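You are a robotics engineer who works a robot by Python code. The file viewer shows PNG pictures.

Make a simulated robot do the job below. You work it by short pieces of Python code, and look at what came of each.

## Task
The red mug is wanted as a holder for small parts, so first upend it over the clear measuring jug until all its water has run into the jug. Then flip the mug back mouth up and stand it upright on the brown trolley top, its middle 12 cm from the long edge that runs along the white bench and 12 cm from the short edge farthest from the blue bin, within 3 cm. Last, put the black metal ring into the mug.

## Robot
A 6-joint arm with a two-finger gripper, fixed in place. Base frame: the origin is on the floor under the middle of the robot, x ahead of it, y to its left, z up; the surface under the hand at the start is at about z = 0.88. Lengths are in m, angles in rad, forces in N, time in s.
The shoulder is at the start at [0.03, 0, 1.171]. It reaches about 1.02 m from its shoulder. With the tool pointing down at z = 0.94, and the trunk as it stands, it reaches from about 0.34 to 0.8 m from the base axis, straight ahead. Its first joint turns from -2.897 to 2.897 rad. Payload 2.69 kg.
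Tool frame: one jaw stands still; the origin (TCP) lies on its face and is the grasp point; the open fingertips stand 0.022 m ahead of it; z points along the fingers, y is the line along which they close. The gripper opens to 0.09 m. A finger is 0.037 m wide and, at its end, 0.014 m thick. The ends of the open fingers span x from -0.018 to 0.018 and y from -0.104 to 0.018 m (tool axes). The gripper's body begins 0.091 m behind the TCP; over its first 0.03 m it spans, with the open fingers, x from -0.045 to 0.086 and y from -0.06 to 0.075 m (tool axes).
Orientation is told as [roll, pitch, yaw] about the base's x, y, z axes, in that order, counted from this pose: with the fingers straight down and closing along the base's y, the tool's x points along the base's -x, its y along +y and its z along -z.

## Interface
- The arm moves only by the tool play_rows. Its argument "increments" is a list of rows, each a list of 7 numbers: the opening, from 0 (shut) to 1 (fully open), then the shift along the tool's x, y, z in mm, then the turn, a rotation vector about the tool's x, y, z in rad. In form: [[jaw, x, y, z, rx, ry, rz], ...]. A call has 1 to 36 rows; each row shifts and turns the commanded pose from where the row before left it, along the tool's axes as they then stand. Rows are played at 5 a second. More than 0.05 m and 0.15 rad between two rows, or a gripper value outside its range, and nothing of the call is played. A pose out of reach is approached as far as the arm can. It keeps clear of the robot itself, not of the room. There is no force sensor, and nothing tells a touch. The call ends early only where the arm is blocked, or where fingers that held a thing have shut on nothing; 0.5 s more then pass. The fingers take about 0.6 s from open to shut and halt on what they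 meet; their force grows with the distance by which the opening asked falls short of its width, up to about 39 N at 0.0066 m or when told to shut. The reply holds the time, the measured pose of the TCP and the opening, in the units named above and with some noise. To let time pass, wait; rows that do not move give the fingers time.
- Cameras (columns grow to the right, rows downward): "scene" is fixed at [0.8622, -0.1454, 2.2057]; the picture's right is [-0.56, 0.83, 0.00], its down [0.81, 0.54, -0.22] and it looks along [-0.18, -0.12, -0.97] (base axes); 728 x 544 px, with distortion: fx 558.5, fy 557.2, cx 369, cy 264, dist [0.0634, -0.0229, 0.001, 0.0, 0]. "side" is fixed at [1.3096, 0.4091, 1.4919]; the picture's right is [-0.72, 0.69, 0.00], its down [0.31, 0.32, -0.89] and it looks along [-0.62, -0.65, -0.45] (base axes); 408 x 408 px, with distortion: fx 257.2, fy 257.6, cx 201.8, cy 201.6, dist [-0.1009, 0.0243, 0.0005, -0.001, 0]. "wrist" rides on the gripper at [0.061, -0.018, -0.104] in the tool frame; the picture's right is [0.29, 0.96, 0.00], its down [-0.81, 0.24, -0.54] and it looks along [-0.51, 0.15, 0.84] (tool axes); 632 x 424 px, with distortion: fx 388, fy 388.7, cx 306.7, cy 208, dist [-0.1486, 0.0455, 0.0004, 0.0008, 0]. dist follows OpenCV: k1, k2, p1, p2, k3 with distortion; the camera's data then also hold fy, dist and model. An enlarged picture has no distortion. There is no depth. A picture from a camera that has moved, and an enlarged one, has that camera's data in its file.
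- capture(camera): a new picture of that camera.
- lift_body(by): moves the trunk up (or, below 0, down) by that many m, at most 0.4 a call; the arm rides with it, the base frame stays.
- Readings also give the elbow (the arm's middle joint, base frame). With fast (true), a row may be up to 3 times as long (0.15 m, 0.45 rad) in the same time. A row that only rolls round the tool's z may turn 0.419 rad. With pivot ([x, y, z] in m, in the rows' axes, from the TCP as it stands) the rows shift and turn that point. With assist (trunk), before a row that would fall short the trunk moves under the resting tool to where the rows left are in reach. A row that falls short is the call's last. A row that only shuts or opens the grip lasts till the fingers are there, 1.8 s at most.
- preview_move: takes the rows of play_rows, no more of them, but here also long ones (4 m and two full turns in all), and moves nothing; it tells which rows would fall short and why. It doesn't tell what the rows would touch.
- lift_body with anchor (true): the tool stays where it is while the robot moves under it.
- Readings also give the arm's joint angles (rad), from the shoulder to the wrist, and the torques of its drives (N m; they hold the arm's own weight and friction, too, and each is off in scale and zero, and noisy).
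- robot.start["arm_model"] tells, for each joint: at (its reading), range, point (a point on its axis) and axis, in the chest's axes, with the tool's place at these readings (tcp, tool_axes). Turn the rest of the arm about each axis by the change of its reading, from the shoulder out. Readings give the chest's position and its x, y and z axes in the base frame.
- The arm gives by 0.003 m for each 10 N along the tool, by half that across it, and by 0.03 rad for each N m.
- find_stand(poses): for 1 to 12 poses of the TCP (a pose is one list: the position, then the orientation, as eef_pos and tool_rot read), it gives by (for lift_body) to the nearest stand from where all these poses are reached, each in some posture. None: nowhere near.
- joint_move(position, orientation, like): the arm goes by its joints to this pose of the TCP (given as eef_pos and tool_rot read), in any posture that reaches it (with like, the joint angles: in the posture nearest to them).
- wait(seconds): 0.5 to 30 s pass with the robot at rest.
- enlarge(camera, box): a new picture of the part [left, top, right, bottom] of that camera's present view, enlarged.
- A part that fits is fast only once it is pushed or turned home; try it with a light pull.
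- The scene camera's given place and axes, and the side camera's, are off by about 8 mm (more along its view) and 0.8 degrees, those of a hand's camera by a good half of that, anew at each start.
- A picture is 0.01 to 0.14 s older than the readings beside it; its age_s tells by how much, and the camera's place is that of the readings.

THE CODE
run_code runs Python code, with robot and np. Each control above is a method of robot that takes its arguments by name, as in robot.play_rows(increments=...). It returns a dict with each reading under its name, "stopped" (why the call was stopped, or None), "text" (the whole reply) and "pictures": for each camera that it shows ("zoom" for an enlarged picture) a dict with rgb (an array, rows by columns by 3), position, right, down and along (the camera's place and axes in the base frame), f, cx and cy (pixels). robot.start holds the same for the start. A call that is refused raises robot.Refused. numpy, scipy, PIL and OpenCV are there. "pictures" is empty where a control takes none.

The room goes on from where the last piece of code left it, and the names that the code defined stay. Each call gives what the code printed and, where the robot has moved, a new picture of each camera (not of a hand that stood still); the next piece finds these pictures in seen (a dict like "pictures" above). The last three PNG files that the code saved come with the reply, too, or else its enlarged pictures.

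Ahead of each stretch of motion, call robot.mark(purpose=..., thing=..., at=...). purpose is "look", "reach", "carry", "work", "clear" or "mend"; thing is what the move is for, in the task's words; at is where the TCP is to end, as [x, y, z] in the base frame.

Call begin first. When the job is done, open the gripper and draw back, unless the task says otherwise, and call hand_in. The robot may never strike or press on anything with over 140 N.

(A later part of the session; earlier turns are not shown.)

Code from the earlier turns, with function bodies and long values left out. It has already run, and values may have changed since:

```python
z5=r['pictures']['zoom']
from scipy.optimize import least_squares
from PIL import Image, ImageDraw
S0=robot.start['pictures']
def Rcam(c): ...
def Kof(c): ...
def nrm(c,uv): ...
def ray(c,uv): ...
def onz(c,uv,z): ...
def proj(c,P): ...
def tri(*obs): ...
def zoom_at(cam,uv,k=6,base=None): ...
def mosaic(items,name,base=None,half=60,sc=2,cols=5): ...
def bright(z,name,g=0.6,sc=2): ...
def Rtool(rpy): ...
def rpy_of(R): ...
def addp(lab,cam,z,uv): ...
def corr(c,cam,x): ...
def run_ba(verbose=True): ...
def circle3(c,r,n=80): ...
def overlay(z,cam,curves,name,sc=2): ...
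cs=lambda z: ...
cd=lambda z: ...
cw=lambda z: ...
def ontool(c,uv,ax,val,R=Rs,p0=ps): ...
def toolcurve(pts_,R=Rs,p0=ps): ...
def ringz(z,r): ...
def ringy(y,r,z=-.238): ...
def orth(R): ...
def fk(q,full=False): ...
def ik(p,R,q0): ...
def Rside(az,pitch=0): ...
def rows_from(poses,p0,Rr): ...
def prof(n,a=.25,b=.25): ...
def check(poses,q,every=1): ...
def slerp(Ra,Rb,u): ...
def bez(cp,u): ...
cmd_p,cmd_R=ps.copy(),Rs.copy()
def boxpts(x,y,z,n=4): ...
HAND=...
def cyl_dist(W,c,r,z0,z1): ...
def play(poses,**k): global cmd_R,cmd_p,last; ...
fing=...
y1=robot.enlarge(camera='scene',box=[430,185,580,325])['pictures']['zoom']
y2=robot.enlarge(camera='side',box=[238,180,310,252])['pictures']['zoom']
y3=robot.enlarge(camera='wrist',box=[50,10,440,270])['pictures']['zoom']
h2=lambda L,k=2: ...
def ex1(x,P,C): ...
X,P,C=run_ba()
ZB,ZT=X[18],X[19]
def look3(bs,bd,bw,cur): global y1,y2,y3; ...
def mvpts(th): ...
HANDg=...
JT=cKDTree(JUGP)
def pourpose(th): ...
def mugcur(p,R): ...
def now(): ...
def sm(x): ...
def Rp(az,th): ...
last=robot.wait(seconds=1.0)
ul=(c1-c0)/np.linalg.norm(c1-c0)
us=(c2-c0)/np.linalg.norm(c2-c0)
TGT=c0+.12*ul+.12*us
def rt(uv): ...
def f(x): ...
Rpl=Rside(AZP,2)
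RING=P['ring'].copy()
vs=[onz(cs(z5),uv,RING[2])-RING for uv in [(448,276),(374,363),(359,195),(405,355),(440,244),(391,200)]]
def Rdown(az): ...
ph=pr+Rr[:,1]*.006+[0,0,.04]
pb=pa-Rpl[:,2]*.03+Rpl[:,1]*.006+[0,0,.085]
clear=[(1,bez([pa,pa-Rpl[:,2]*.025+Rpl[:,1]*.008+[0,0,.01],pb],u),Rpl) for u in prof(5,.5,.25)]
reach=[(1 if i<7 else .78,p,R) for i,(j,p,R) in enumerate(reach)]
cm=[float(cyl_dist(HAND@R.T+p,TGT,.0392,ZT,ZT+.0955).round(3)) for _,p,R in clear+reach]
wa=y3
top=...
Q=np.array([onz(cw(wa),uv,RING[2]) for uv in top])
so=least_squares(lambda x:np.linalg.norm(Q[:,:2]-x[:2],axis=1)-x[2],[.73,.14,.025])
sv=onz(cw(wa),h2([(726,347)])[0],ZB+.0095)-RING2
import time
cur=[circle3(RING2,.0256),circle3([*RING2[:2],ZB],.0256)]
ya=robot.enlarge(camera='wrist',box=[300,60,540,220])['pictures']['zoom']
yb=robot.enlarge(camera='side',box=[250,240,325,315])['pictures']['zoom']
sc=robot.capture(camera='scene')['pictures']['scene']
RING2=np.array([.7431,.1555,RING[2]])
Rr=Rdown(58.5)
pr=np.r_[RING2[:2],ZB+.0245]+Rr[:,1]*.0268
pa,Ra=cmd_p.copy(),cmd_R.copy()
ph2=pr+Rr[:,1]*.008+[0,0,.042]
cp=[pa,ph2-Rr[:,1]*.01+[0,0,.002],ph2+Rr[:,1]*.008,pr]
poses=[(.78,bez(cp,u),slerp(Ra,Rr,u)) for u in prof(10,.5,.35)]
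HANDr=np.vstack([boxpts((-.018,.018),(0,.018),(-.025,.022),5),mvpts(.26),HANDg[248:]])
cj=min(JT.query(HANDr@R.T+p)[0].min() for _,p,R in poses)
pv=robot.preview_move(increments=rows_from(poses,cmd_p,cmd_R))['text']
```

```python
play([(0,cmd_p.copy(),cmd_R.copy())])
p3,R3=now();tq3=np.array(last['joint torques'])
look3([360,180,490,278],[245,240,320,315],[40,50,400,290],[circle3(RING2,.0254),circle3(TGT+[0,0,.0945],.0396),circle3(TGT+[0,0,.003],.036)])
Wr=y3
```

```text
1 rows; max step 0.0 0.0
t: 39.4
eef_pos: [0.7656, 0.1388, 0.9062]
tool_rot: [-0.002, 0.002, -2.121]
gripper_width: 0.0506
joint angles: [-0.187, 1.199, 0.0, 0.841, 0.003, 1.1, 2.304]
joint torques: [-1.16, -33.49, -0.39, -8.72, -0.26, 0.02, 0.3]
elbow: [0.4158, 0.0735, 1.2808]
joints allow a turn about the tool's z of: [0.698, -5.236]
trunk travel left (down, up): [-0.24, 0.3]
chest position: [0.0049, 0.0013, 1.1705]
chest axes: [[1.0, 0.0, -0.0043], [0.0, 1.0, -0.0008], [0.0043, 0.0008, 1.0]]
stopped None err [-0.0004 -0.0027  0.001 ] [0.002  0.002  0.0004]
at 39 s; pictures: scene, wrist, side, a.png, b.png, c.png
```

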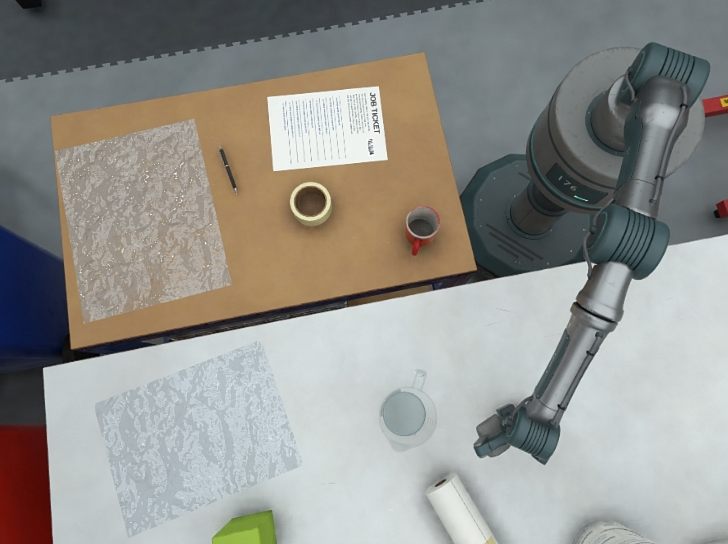

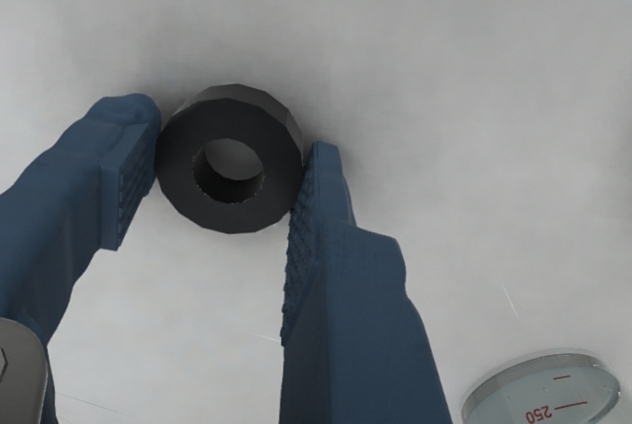

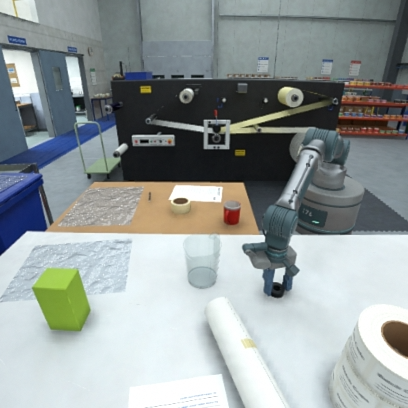

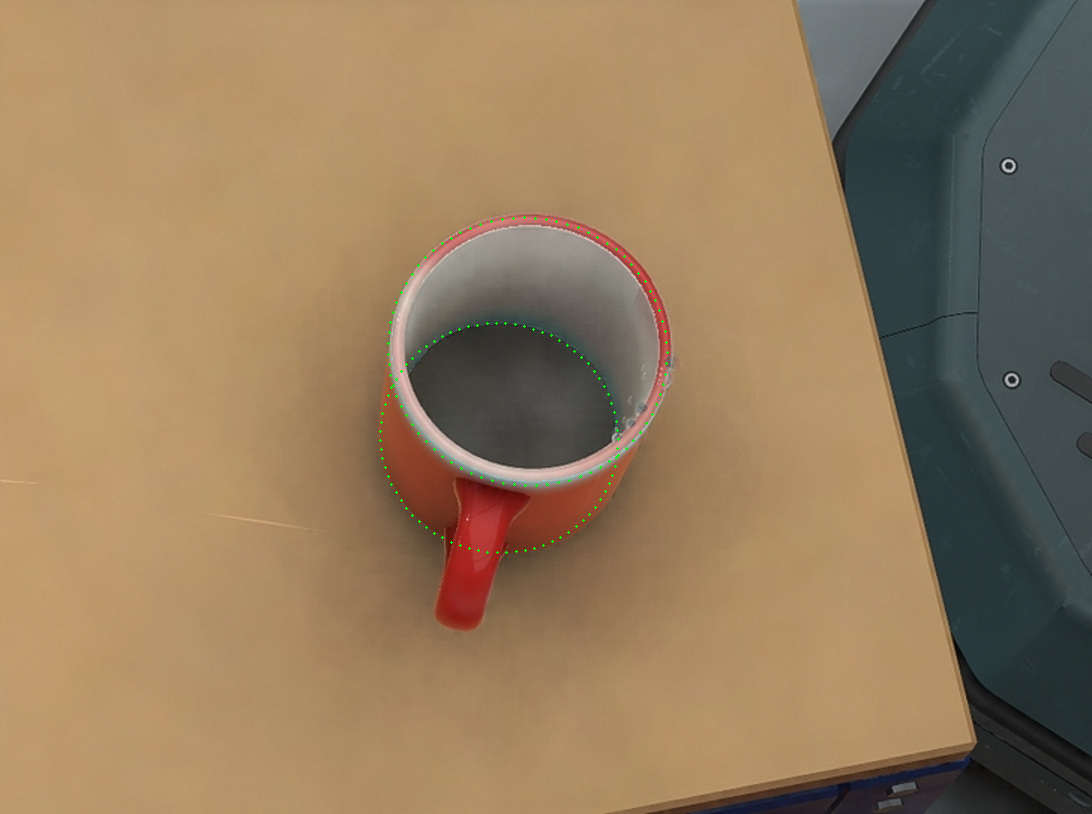

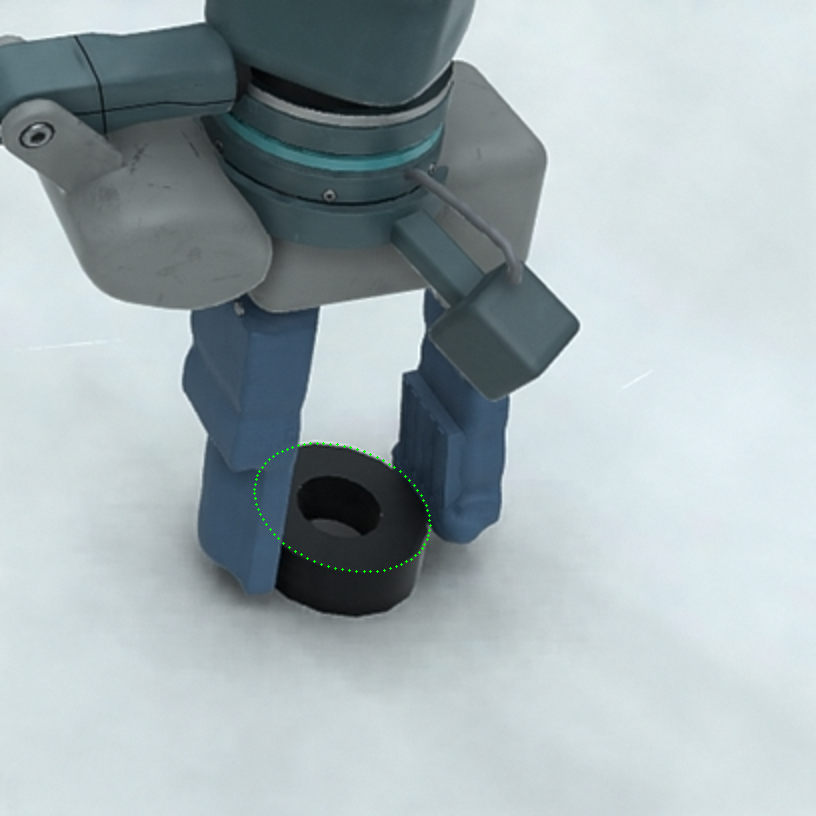

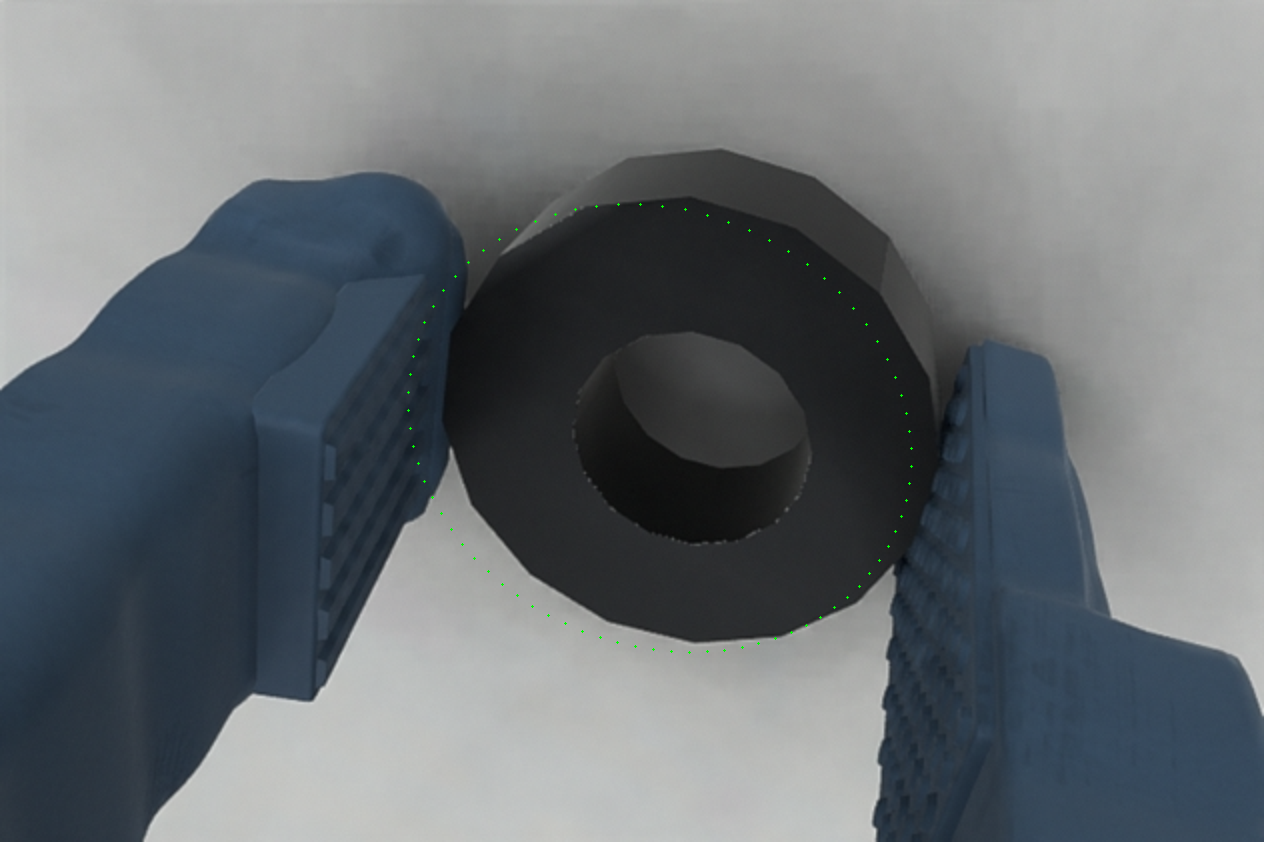

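```python
ZR=ZT+.0957
Q=np.array([onz(cs(y1),uv,ZT+.0945) for uv in h2([(530,213),(671,345),(389,345),(533,484),(430,250),(628,252)],1.5)])
so=least_squares(lambda x:np.linalg.norm(Q[:,:2]-x[:2],axis=1)-x[2],[.48,-.256,.04]);print('mug',so.x);MUG2=np.r_[so.x[:2],ZT]
rc=ontool(cw(Wr),h2([(692,432)])[0],2,.0075,R3,p3);print('ring in tool',rc)
rc=np.array([rc[0],-.0253,0])
Rm=Rdown(58.5);prel=np.r_[MUG2[:2],ZR+.022+.002]-Rm@rc;pe=prel+[0,0,.014]
pa,Ra=cmd_p.copy(),cmd_R.copy()
cp=[pa,pa+[-.05,0,.15],pe+[.01,.03,.13],pe]
poses=[(0,bez(cp,u),slerp(Ra,Rm,u)) for u in prof(20,.3,.35)]
cj=min(JT.query(HANDr@R.T+p)[0].min() for _,p,R in poses);print('jug',cj)
print('mug',[float(cyl_dist(HANDr@R.T+p,MUG2,.04,ZT,ZR).round(3)) for _,p,R in poses])
pv=robot.preview_move(increments=rows_from(poses,cmd_p,cmd_R))['text'];print(pv)
if cj>.03 and 'every row' in pv:
    robot.mark(purpose='carry',thing='black metal ring, into the red mug',at=prel.tolist())
    play(poses)
    look3([360,170,500,275],[198,170,268,240],[20,20,440,300],[circle3(MUG2+[0,0,.0945],.0396),circle3(MUG2+[0,0,.0945],.0356)])
```

```text
mug [ 0.47870037 -0.25597407  0.04008198]
ring in tool [ 0.0052 -0.0255  0.0075]
jug 0.040105763394147134
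mug [0.407, 0.405, 0.401, 0.39, 0.374, 0.349, 0.313, 0.275, 0.236, 0.196, 0.159, 0.125, 0.097, 0.078, 0.065, 0.052, 0.039, 0.027, 0.019, 0.016]
20 rows; max step 46.3 0.0
every row is in reach
20 rows; max step 46.3 0.0
t: 44.5
eef_pos: [0.4965, -0.2761, 0.9835]
tool_rot: [0.001, 0.004, -2.119]
gripper_width: 0.0506
joint angles: [0.534, 0.606, 0.0, 1.824, 0.005, 0.707, 1.58]
joint torques: [-1.36, -26.12, -0.21, -7.33, 0.06, -0.08, 0.25]
elbow: [0.2597, -0.1342, 1.481]
joints allow a turn about the tool's z of: [1.396, -4.538]
trunk travel left (down, up): [-0.24, 0.3]
chest position: [0.0029, -0.0017, 1.1696]
chest axes: [[1.0, 0.0, -0.003], [0.0, 1.0, 0.0014], [0.003, -0.0014, 1.0]]
stopped None err [-0.0011 -0.0025  0.0001] [-0.001   0.004  -0.0016]
at 45 s; pictures: scene, wrist, side, a.png, b.png, c.png
```

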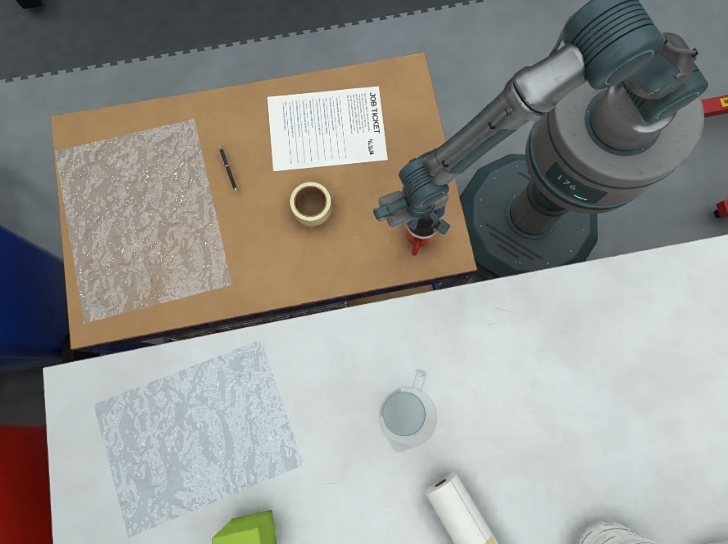

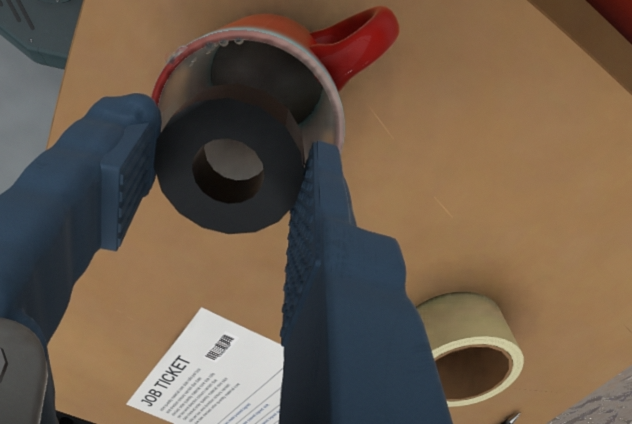

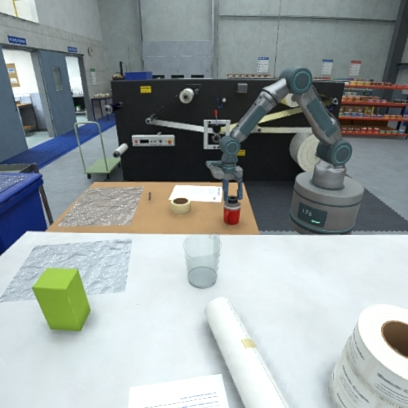

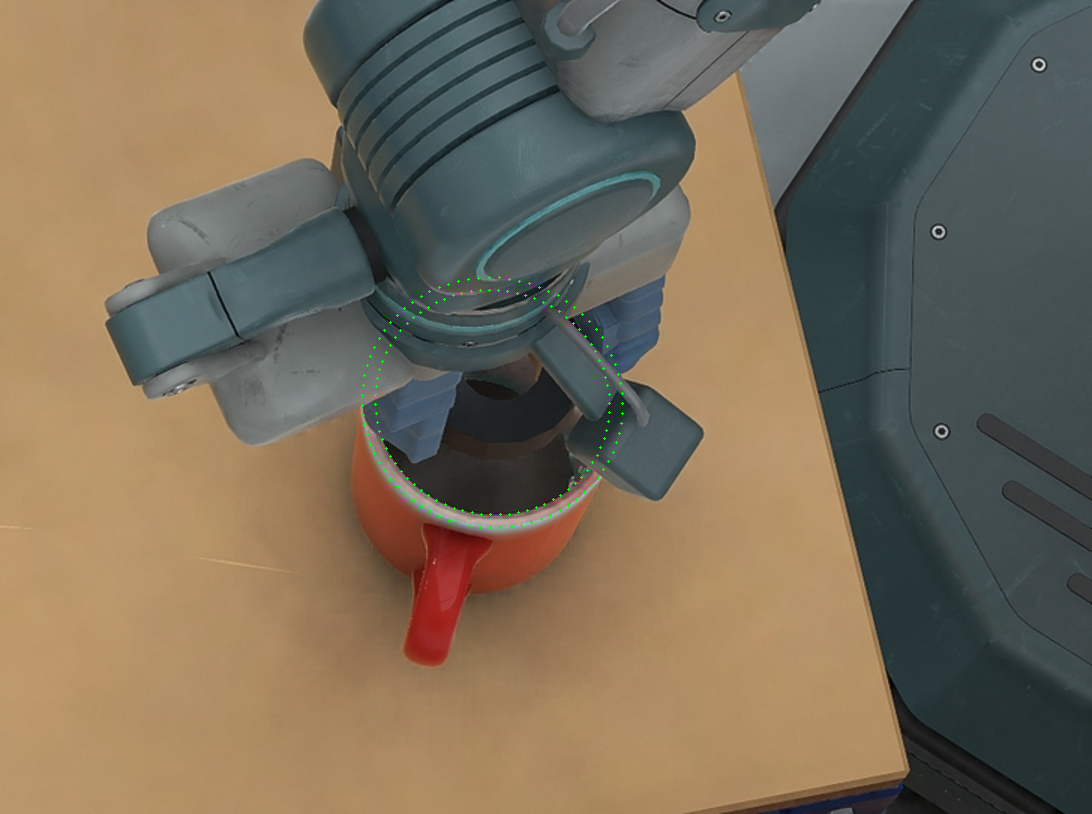

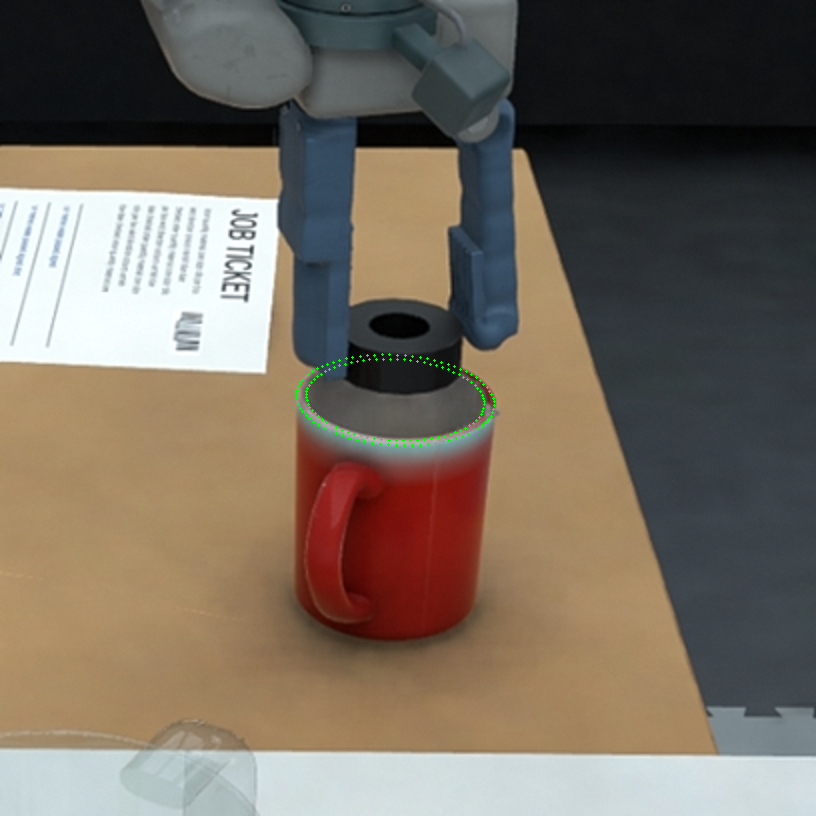

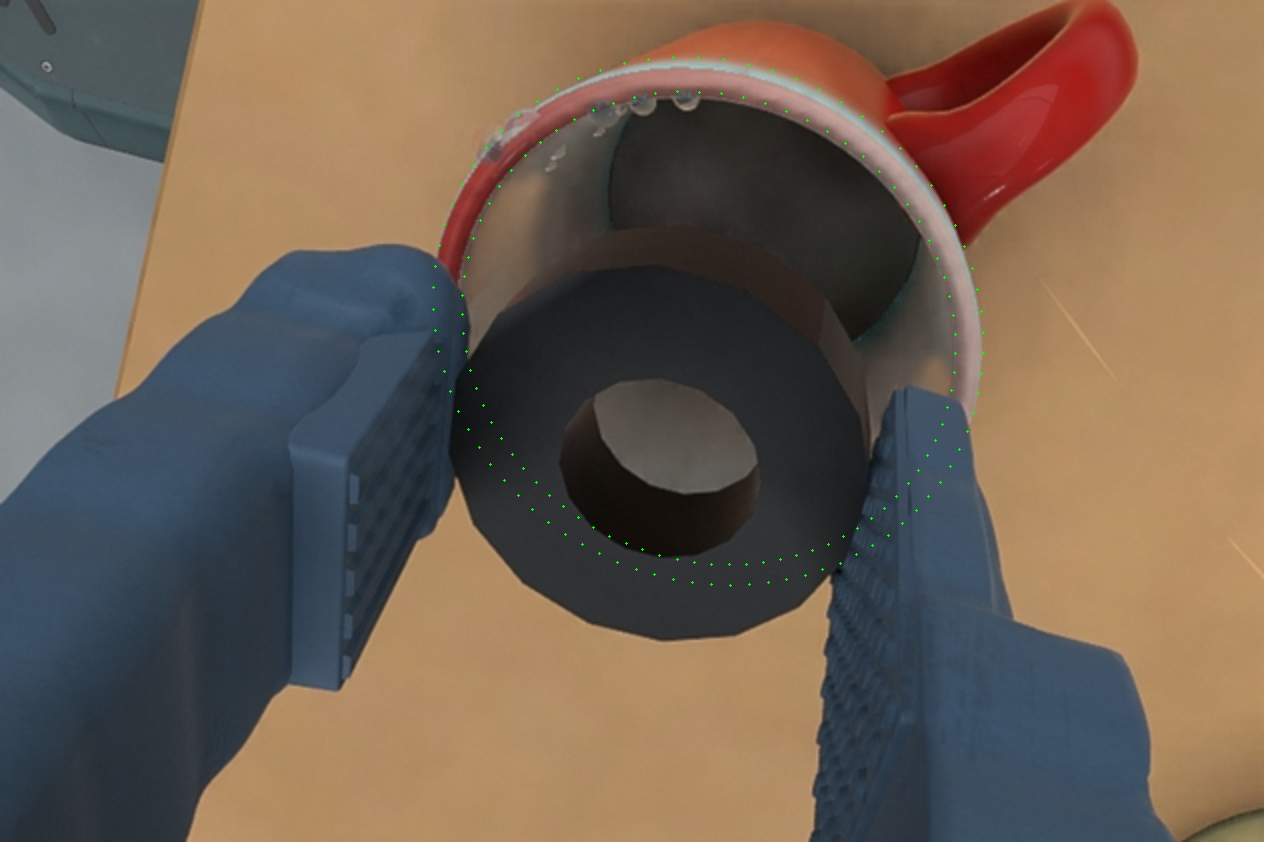

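```python
pa=cmd_p.copy();pd=prel+np.array([.0008,.0018,-.001])
play([(0,pa+(pd-pa)*u,Rm) for u in prof(4,.3,.7)]+[(.72,pd,Rm)])
w1=robot.capture(camera='wrist')['pictures']['wrist'];Image.fromarray(w1['rgb']).save('rel.png')
if last['stopped'] is None and last['gripper_width']>.06:
    pb=pd+np.array([-.035,-.02,.15])
    robot.mark(purpose='clear',thing='black metal ring and red mug',at=pb.tolist())
    play([(.72 if i<1 else 1,bez([pd,pd+[0,0,.08],pb],u),Rm) for i,u in enumerate(prof(7,.4,.4))])
    look3([360,180,490,278],[190,160,270,240],[170,0,500,220],[circle3(TGT+[0,0,.0945],.0396)])
```

```text
5 rows; max step 5.8 0.0
t: 45.8
eef_pos: [0.4969, -0.2732, 0.9685]
tool_rot: [-0.001, 0.004, -2.119]
gripper_width: 0.0648
joint angles: [0.531, 0.632, 0.0, 1.829, 0.007, 0.679, 1.581]
joint torques: [-1.52, -24.12, -0.25, -7.32, -0.01, -0.02, 0.27]
elbow: [0.2634, -0.1381, 1.4741]
joints allow a turn about the tool's z of: [1.396, -4.538]
trunk travel left (down, up): [-0.24, 0.3]
chest position: [0.0027, -0.0017, 1.1697]
chest axes: [[1.0, 0.0, -0.0028], [0.0, 1.0, 0.0014], [0.0028, -0.0014, 1.0]]
stopped None err [-0.0015 -0.0014  0.0001] [ 0.001   0.004  -0.0016]
7 rows; max step 31.3 0.0
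t: 47.7
eef_pos: [0.4607, -0.2934, 1.1192]
tool_rot: [-0.004, 0.006, -2.118]
gripper_width: 0.0896
joint angles: [0.599, 0.377, 0.0, 1.785, 0.007, 0.981, 1.517]
joint torques: [-1.37, -21.14, -0.17, -9.06, -0.14, -0.04, 0.32]
elbow: [0.1831, -0.1057, 1.5322]
joints allow a turn about the tool's z of: [1.396, -4.538]
trunk travel left (down, up): [-0.24, 0.3]
chest position: [0.0026, -0.0023, 1.1711]
chest axes: [[1.0, 0.0, -0.0024], [0.0, 1.0, 0.0014], [0.0024, -0.0014, 1.0]]
stopped None err [-0.0027 -0.0016  0.0008] [ 0.004   0.006  -0.0026]
at 48 s; pictures: scene, wrist, side, a.png, b.png, c.png
```

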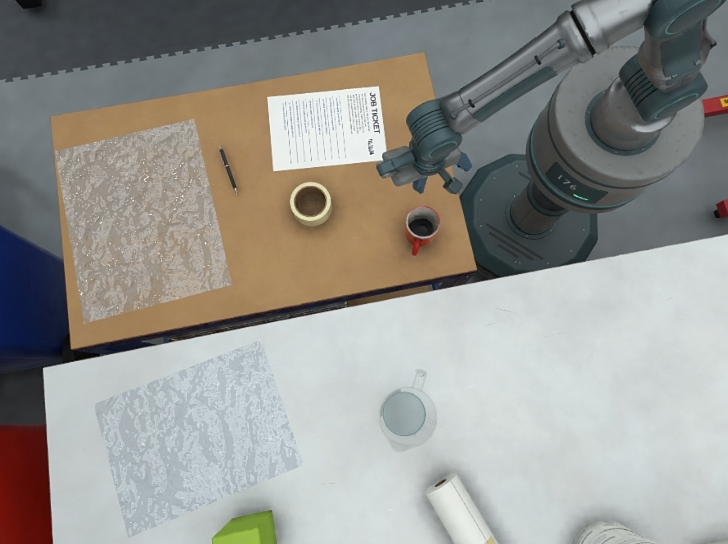

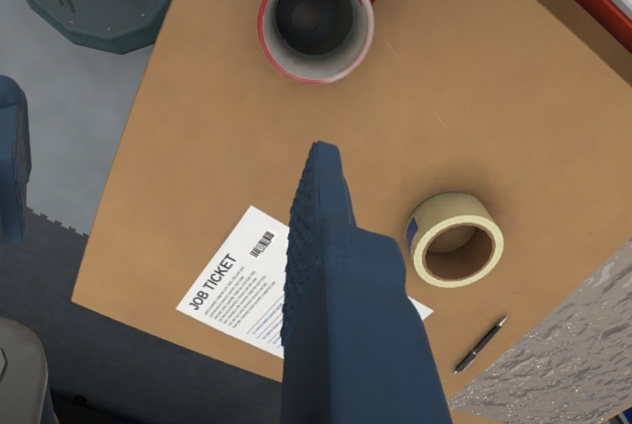

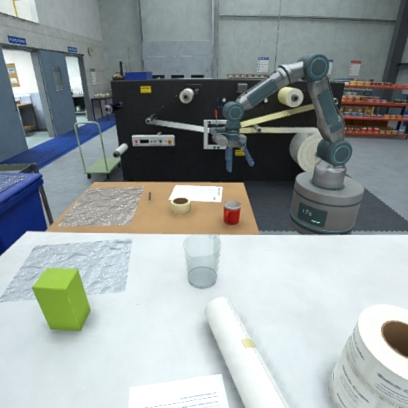

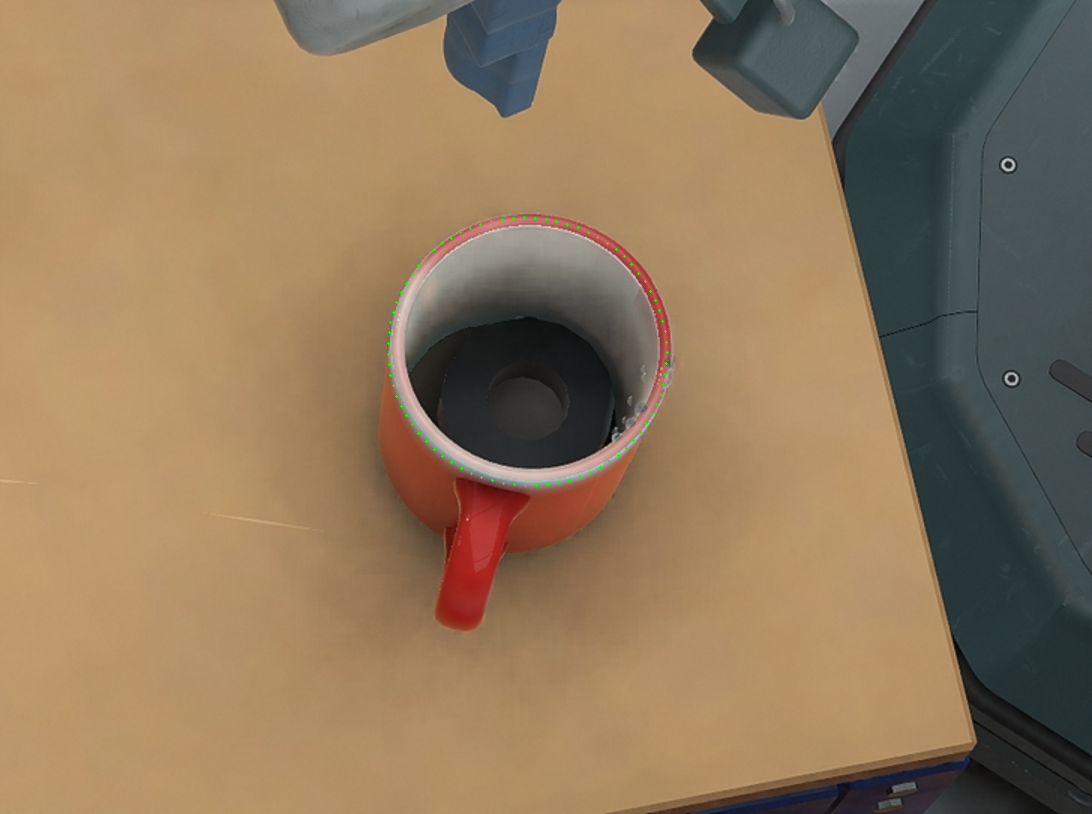

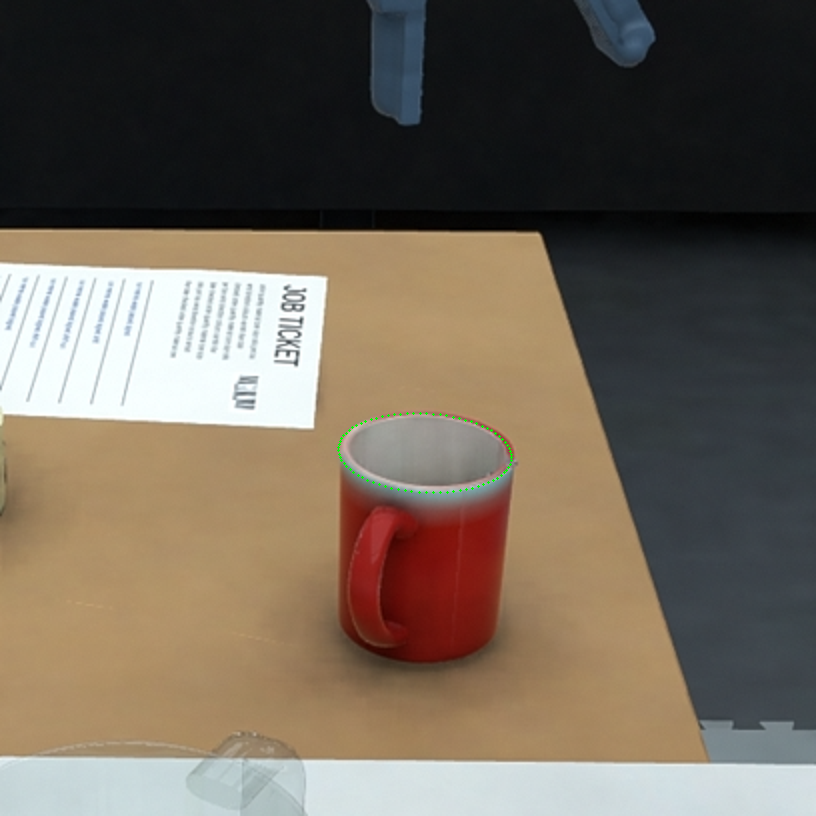

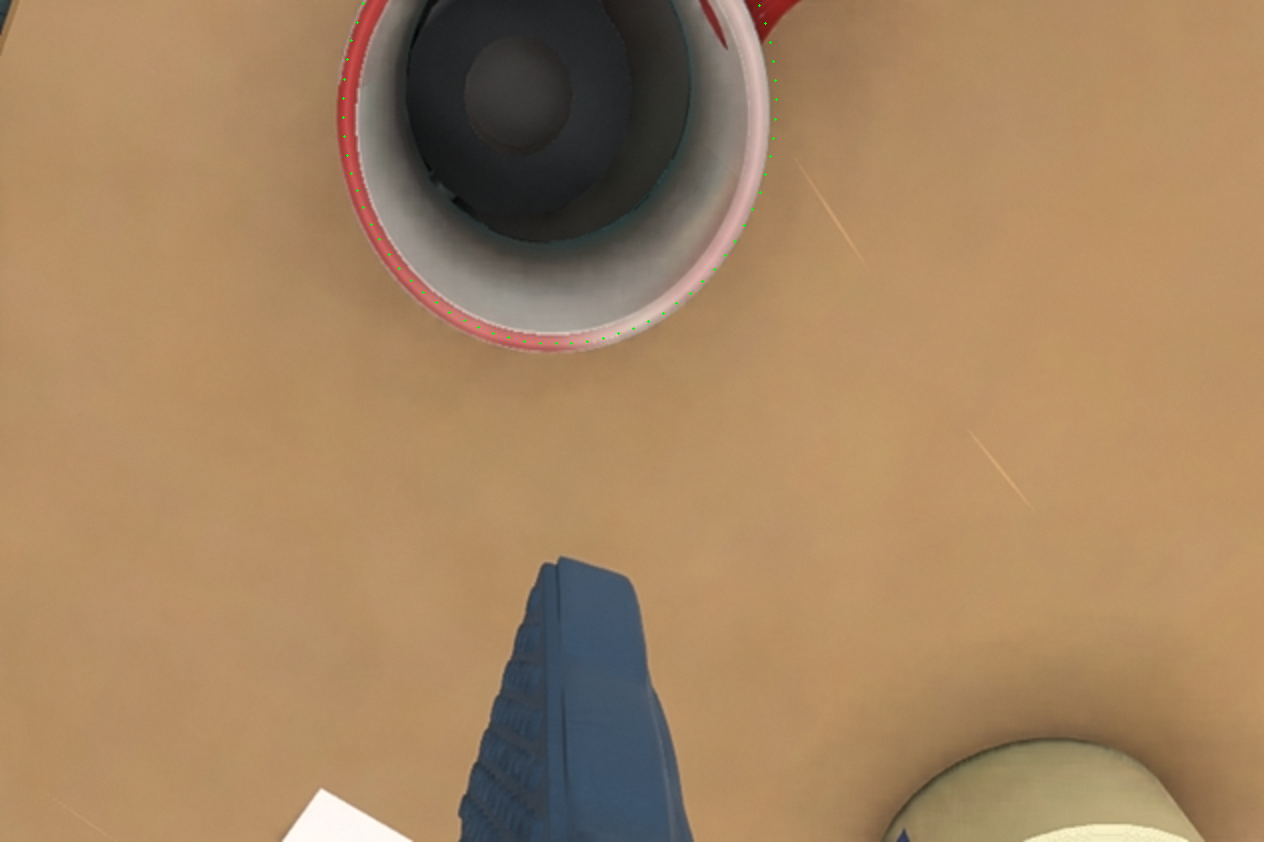

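```python
Q=np.array([onz(cs(y1),uv,ZT+.0945) for uv in h2([(530,213),(671,345),(389,345),(533,484),(430,250),(628,252)],1.5)])
so=least_squares(lambda x:np.linalg.norm(Q[:,:2]-x[:2],axis=1)-x[2],[.48,-.256,.04]);Mf=np.r_[so.x[:2],ZT]
cc=onz(cs(y1),h2([(975,745)],1.5)[0],ZT)
print('from long edge',(Mf-cc)@us,'from short edge',(Mf-cc)@ul)
a=robot.enlarge(camera='scene',box=[320,330,500,465]);b=robot.enlarge(camera='side',box=[160,220,250,310]);c=robot.enlarge(camera='scene',box=[290,190,590,415])
```

```text
from long edge 0.12087979011880934 from short edge 0.1193049792514965
at 48 s; pictures: 117_zoom.png, 118_zoom.png, 119_zoom.png
```

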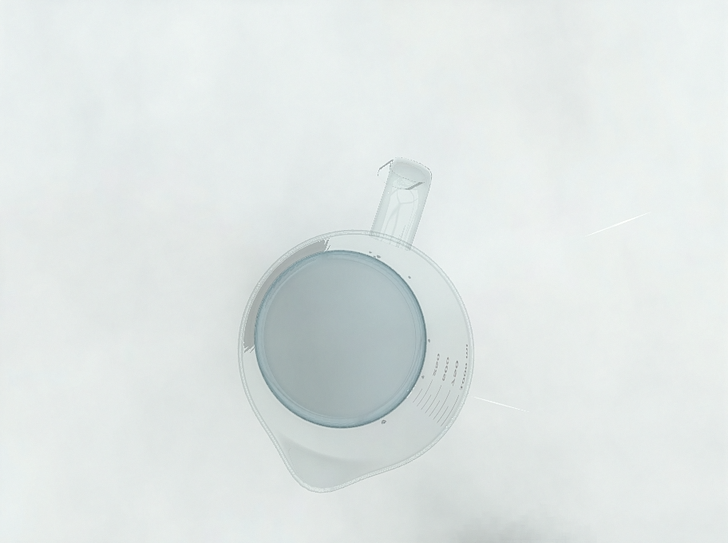

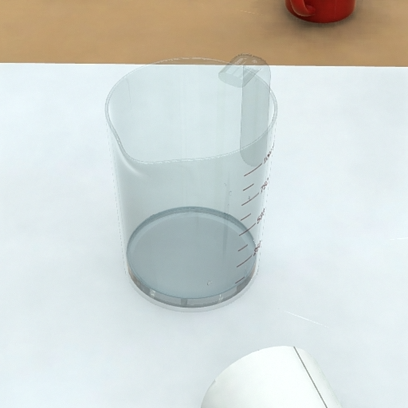

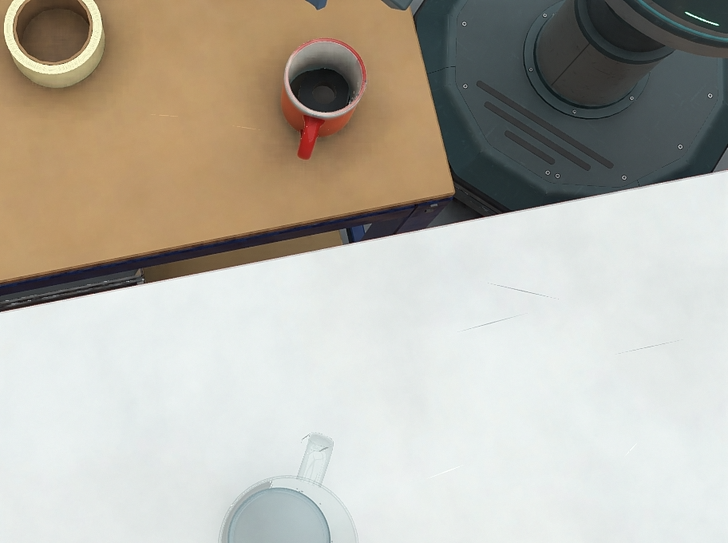

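Request:
hand_in()

```text
Handed in.
```

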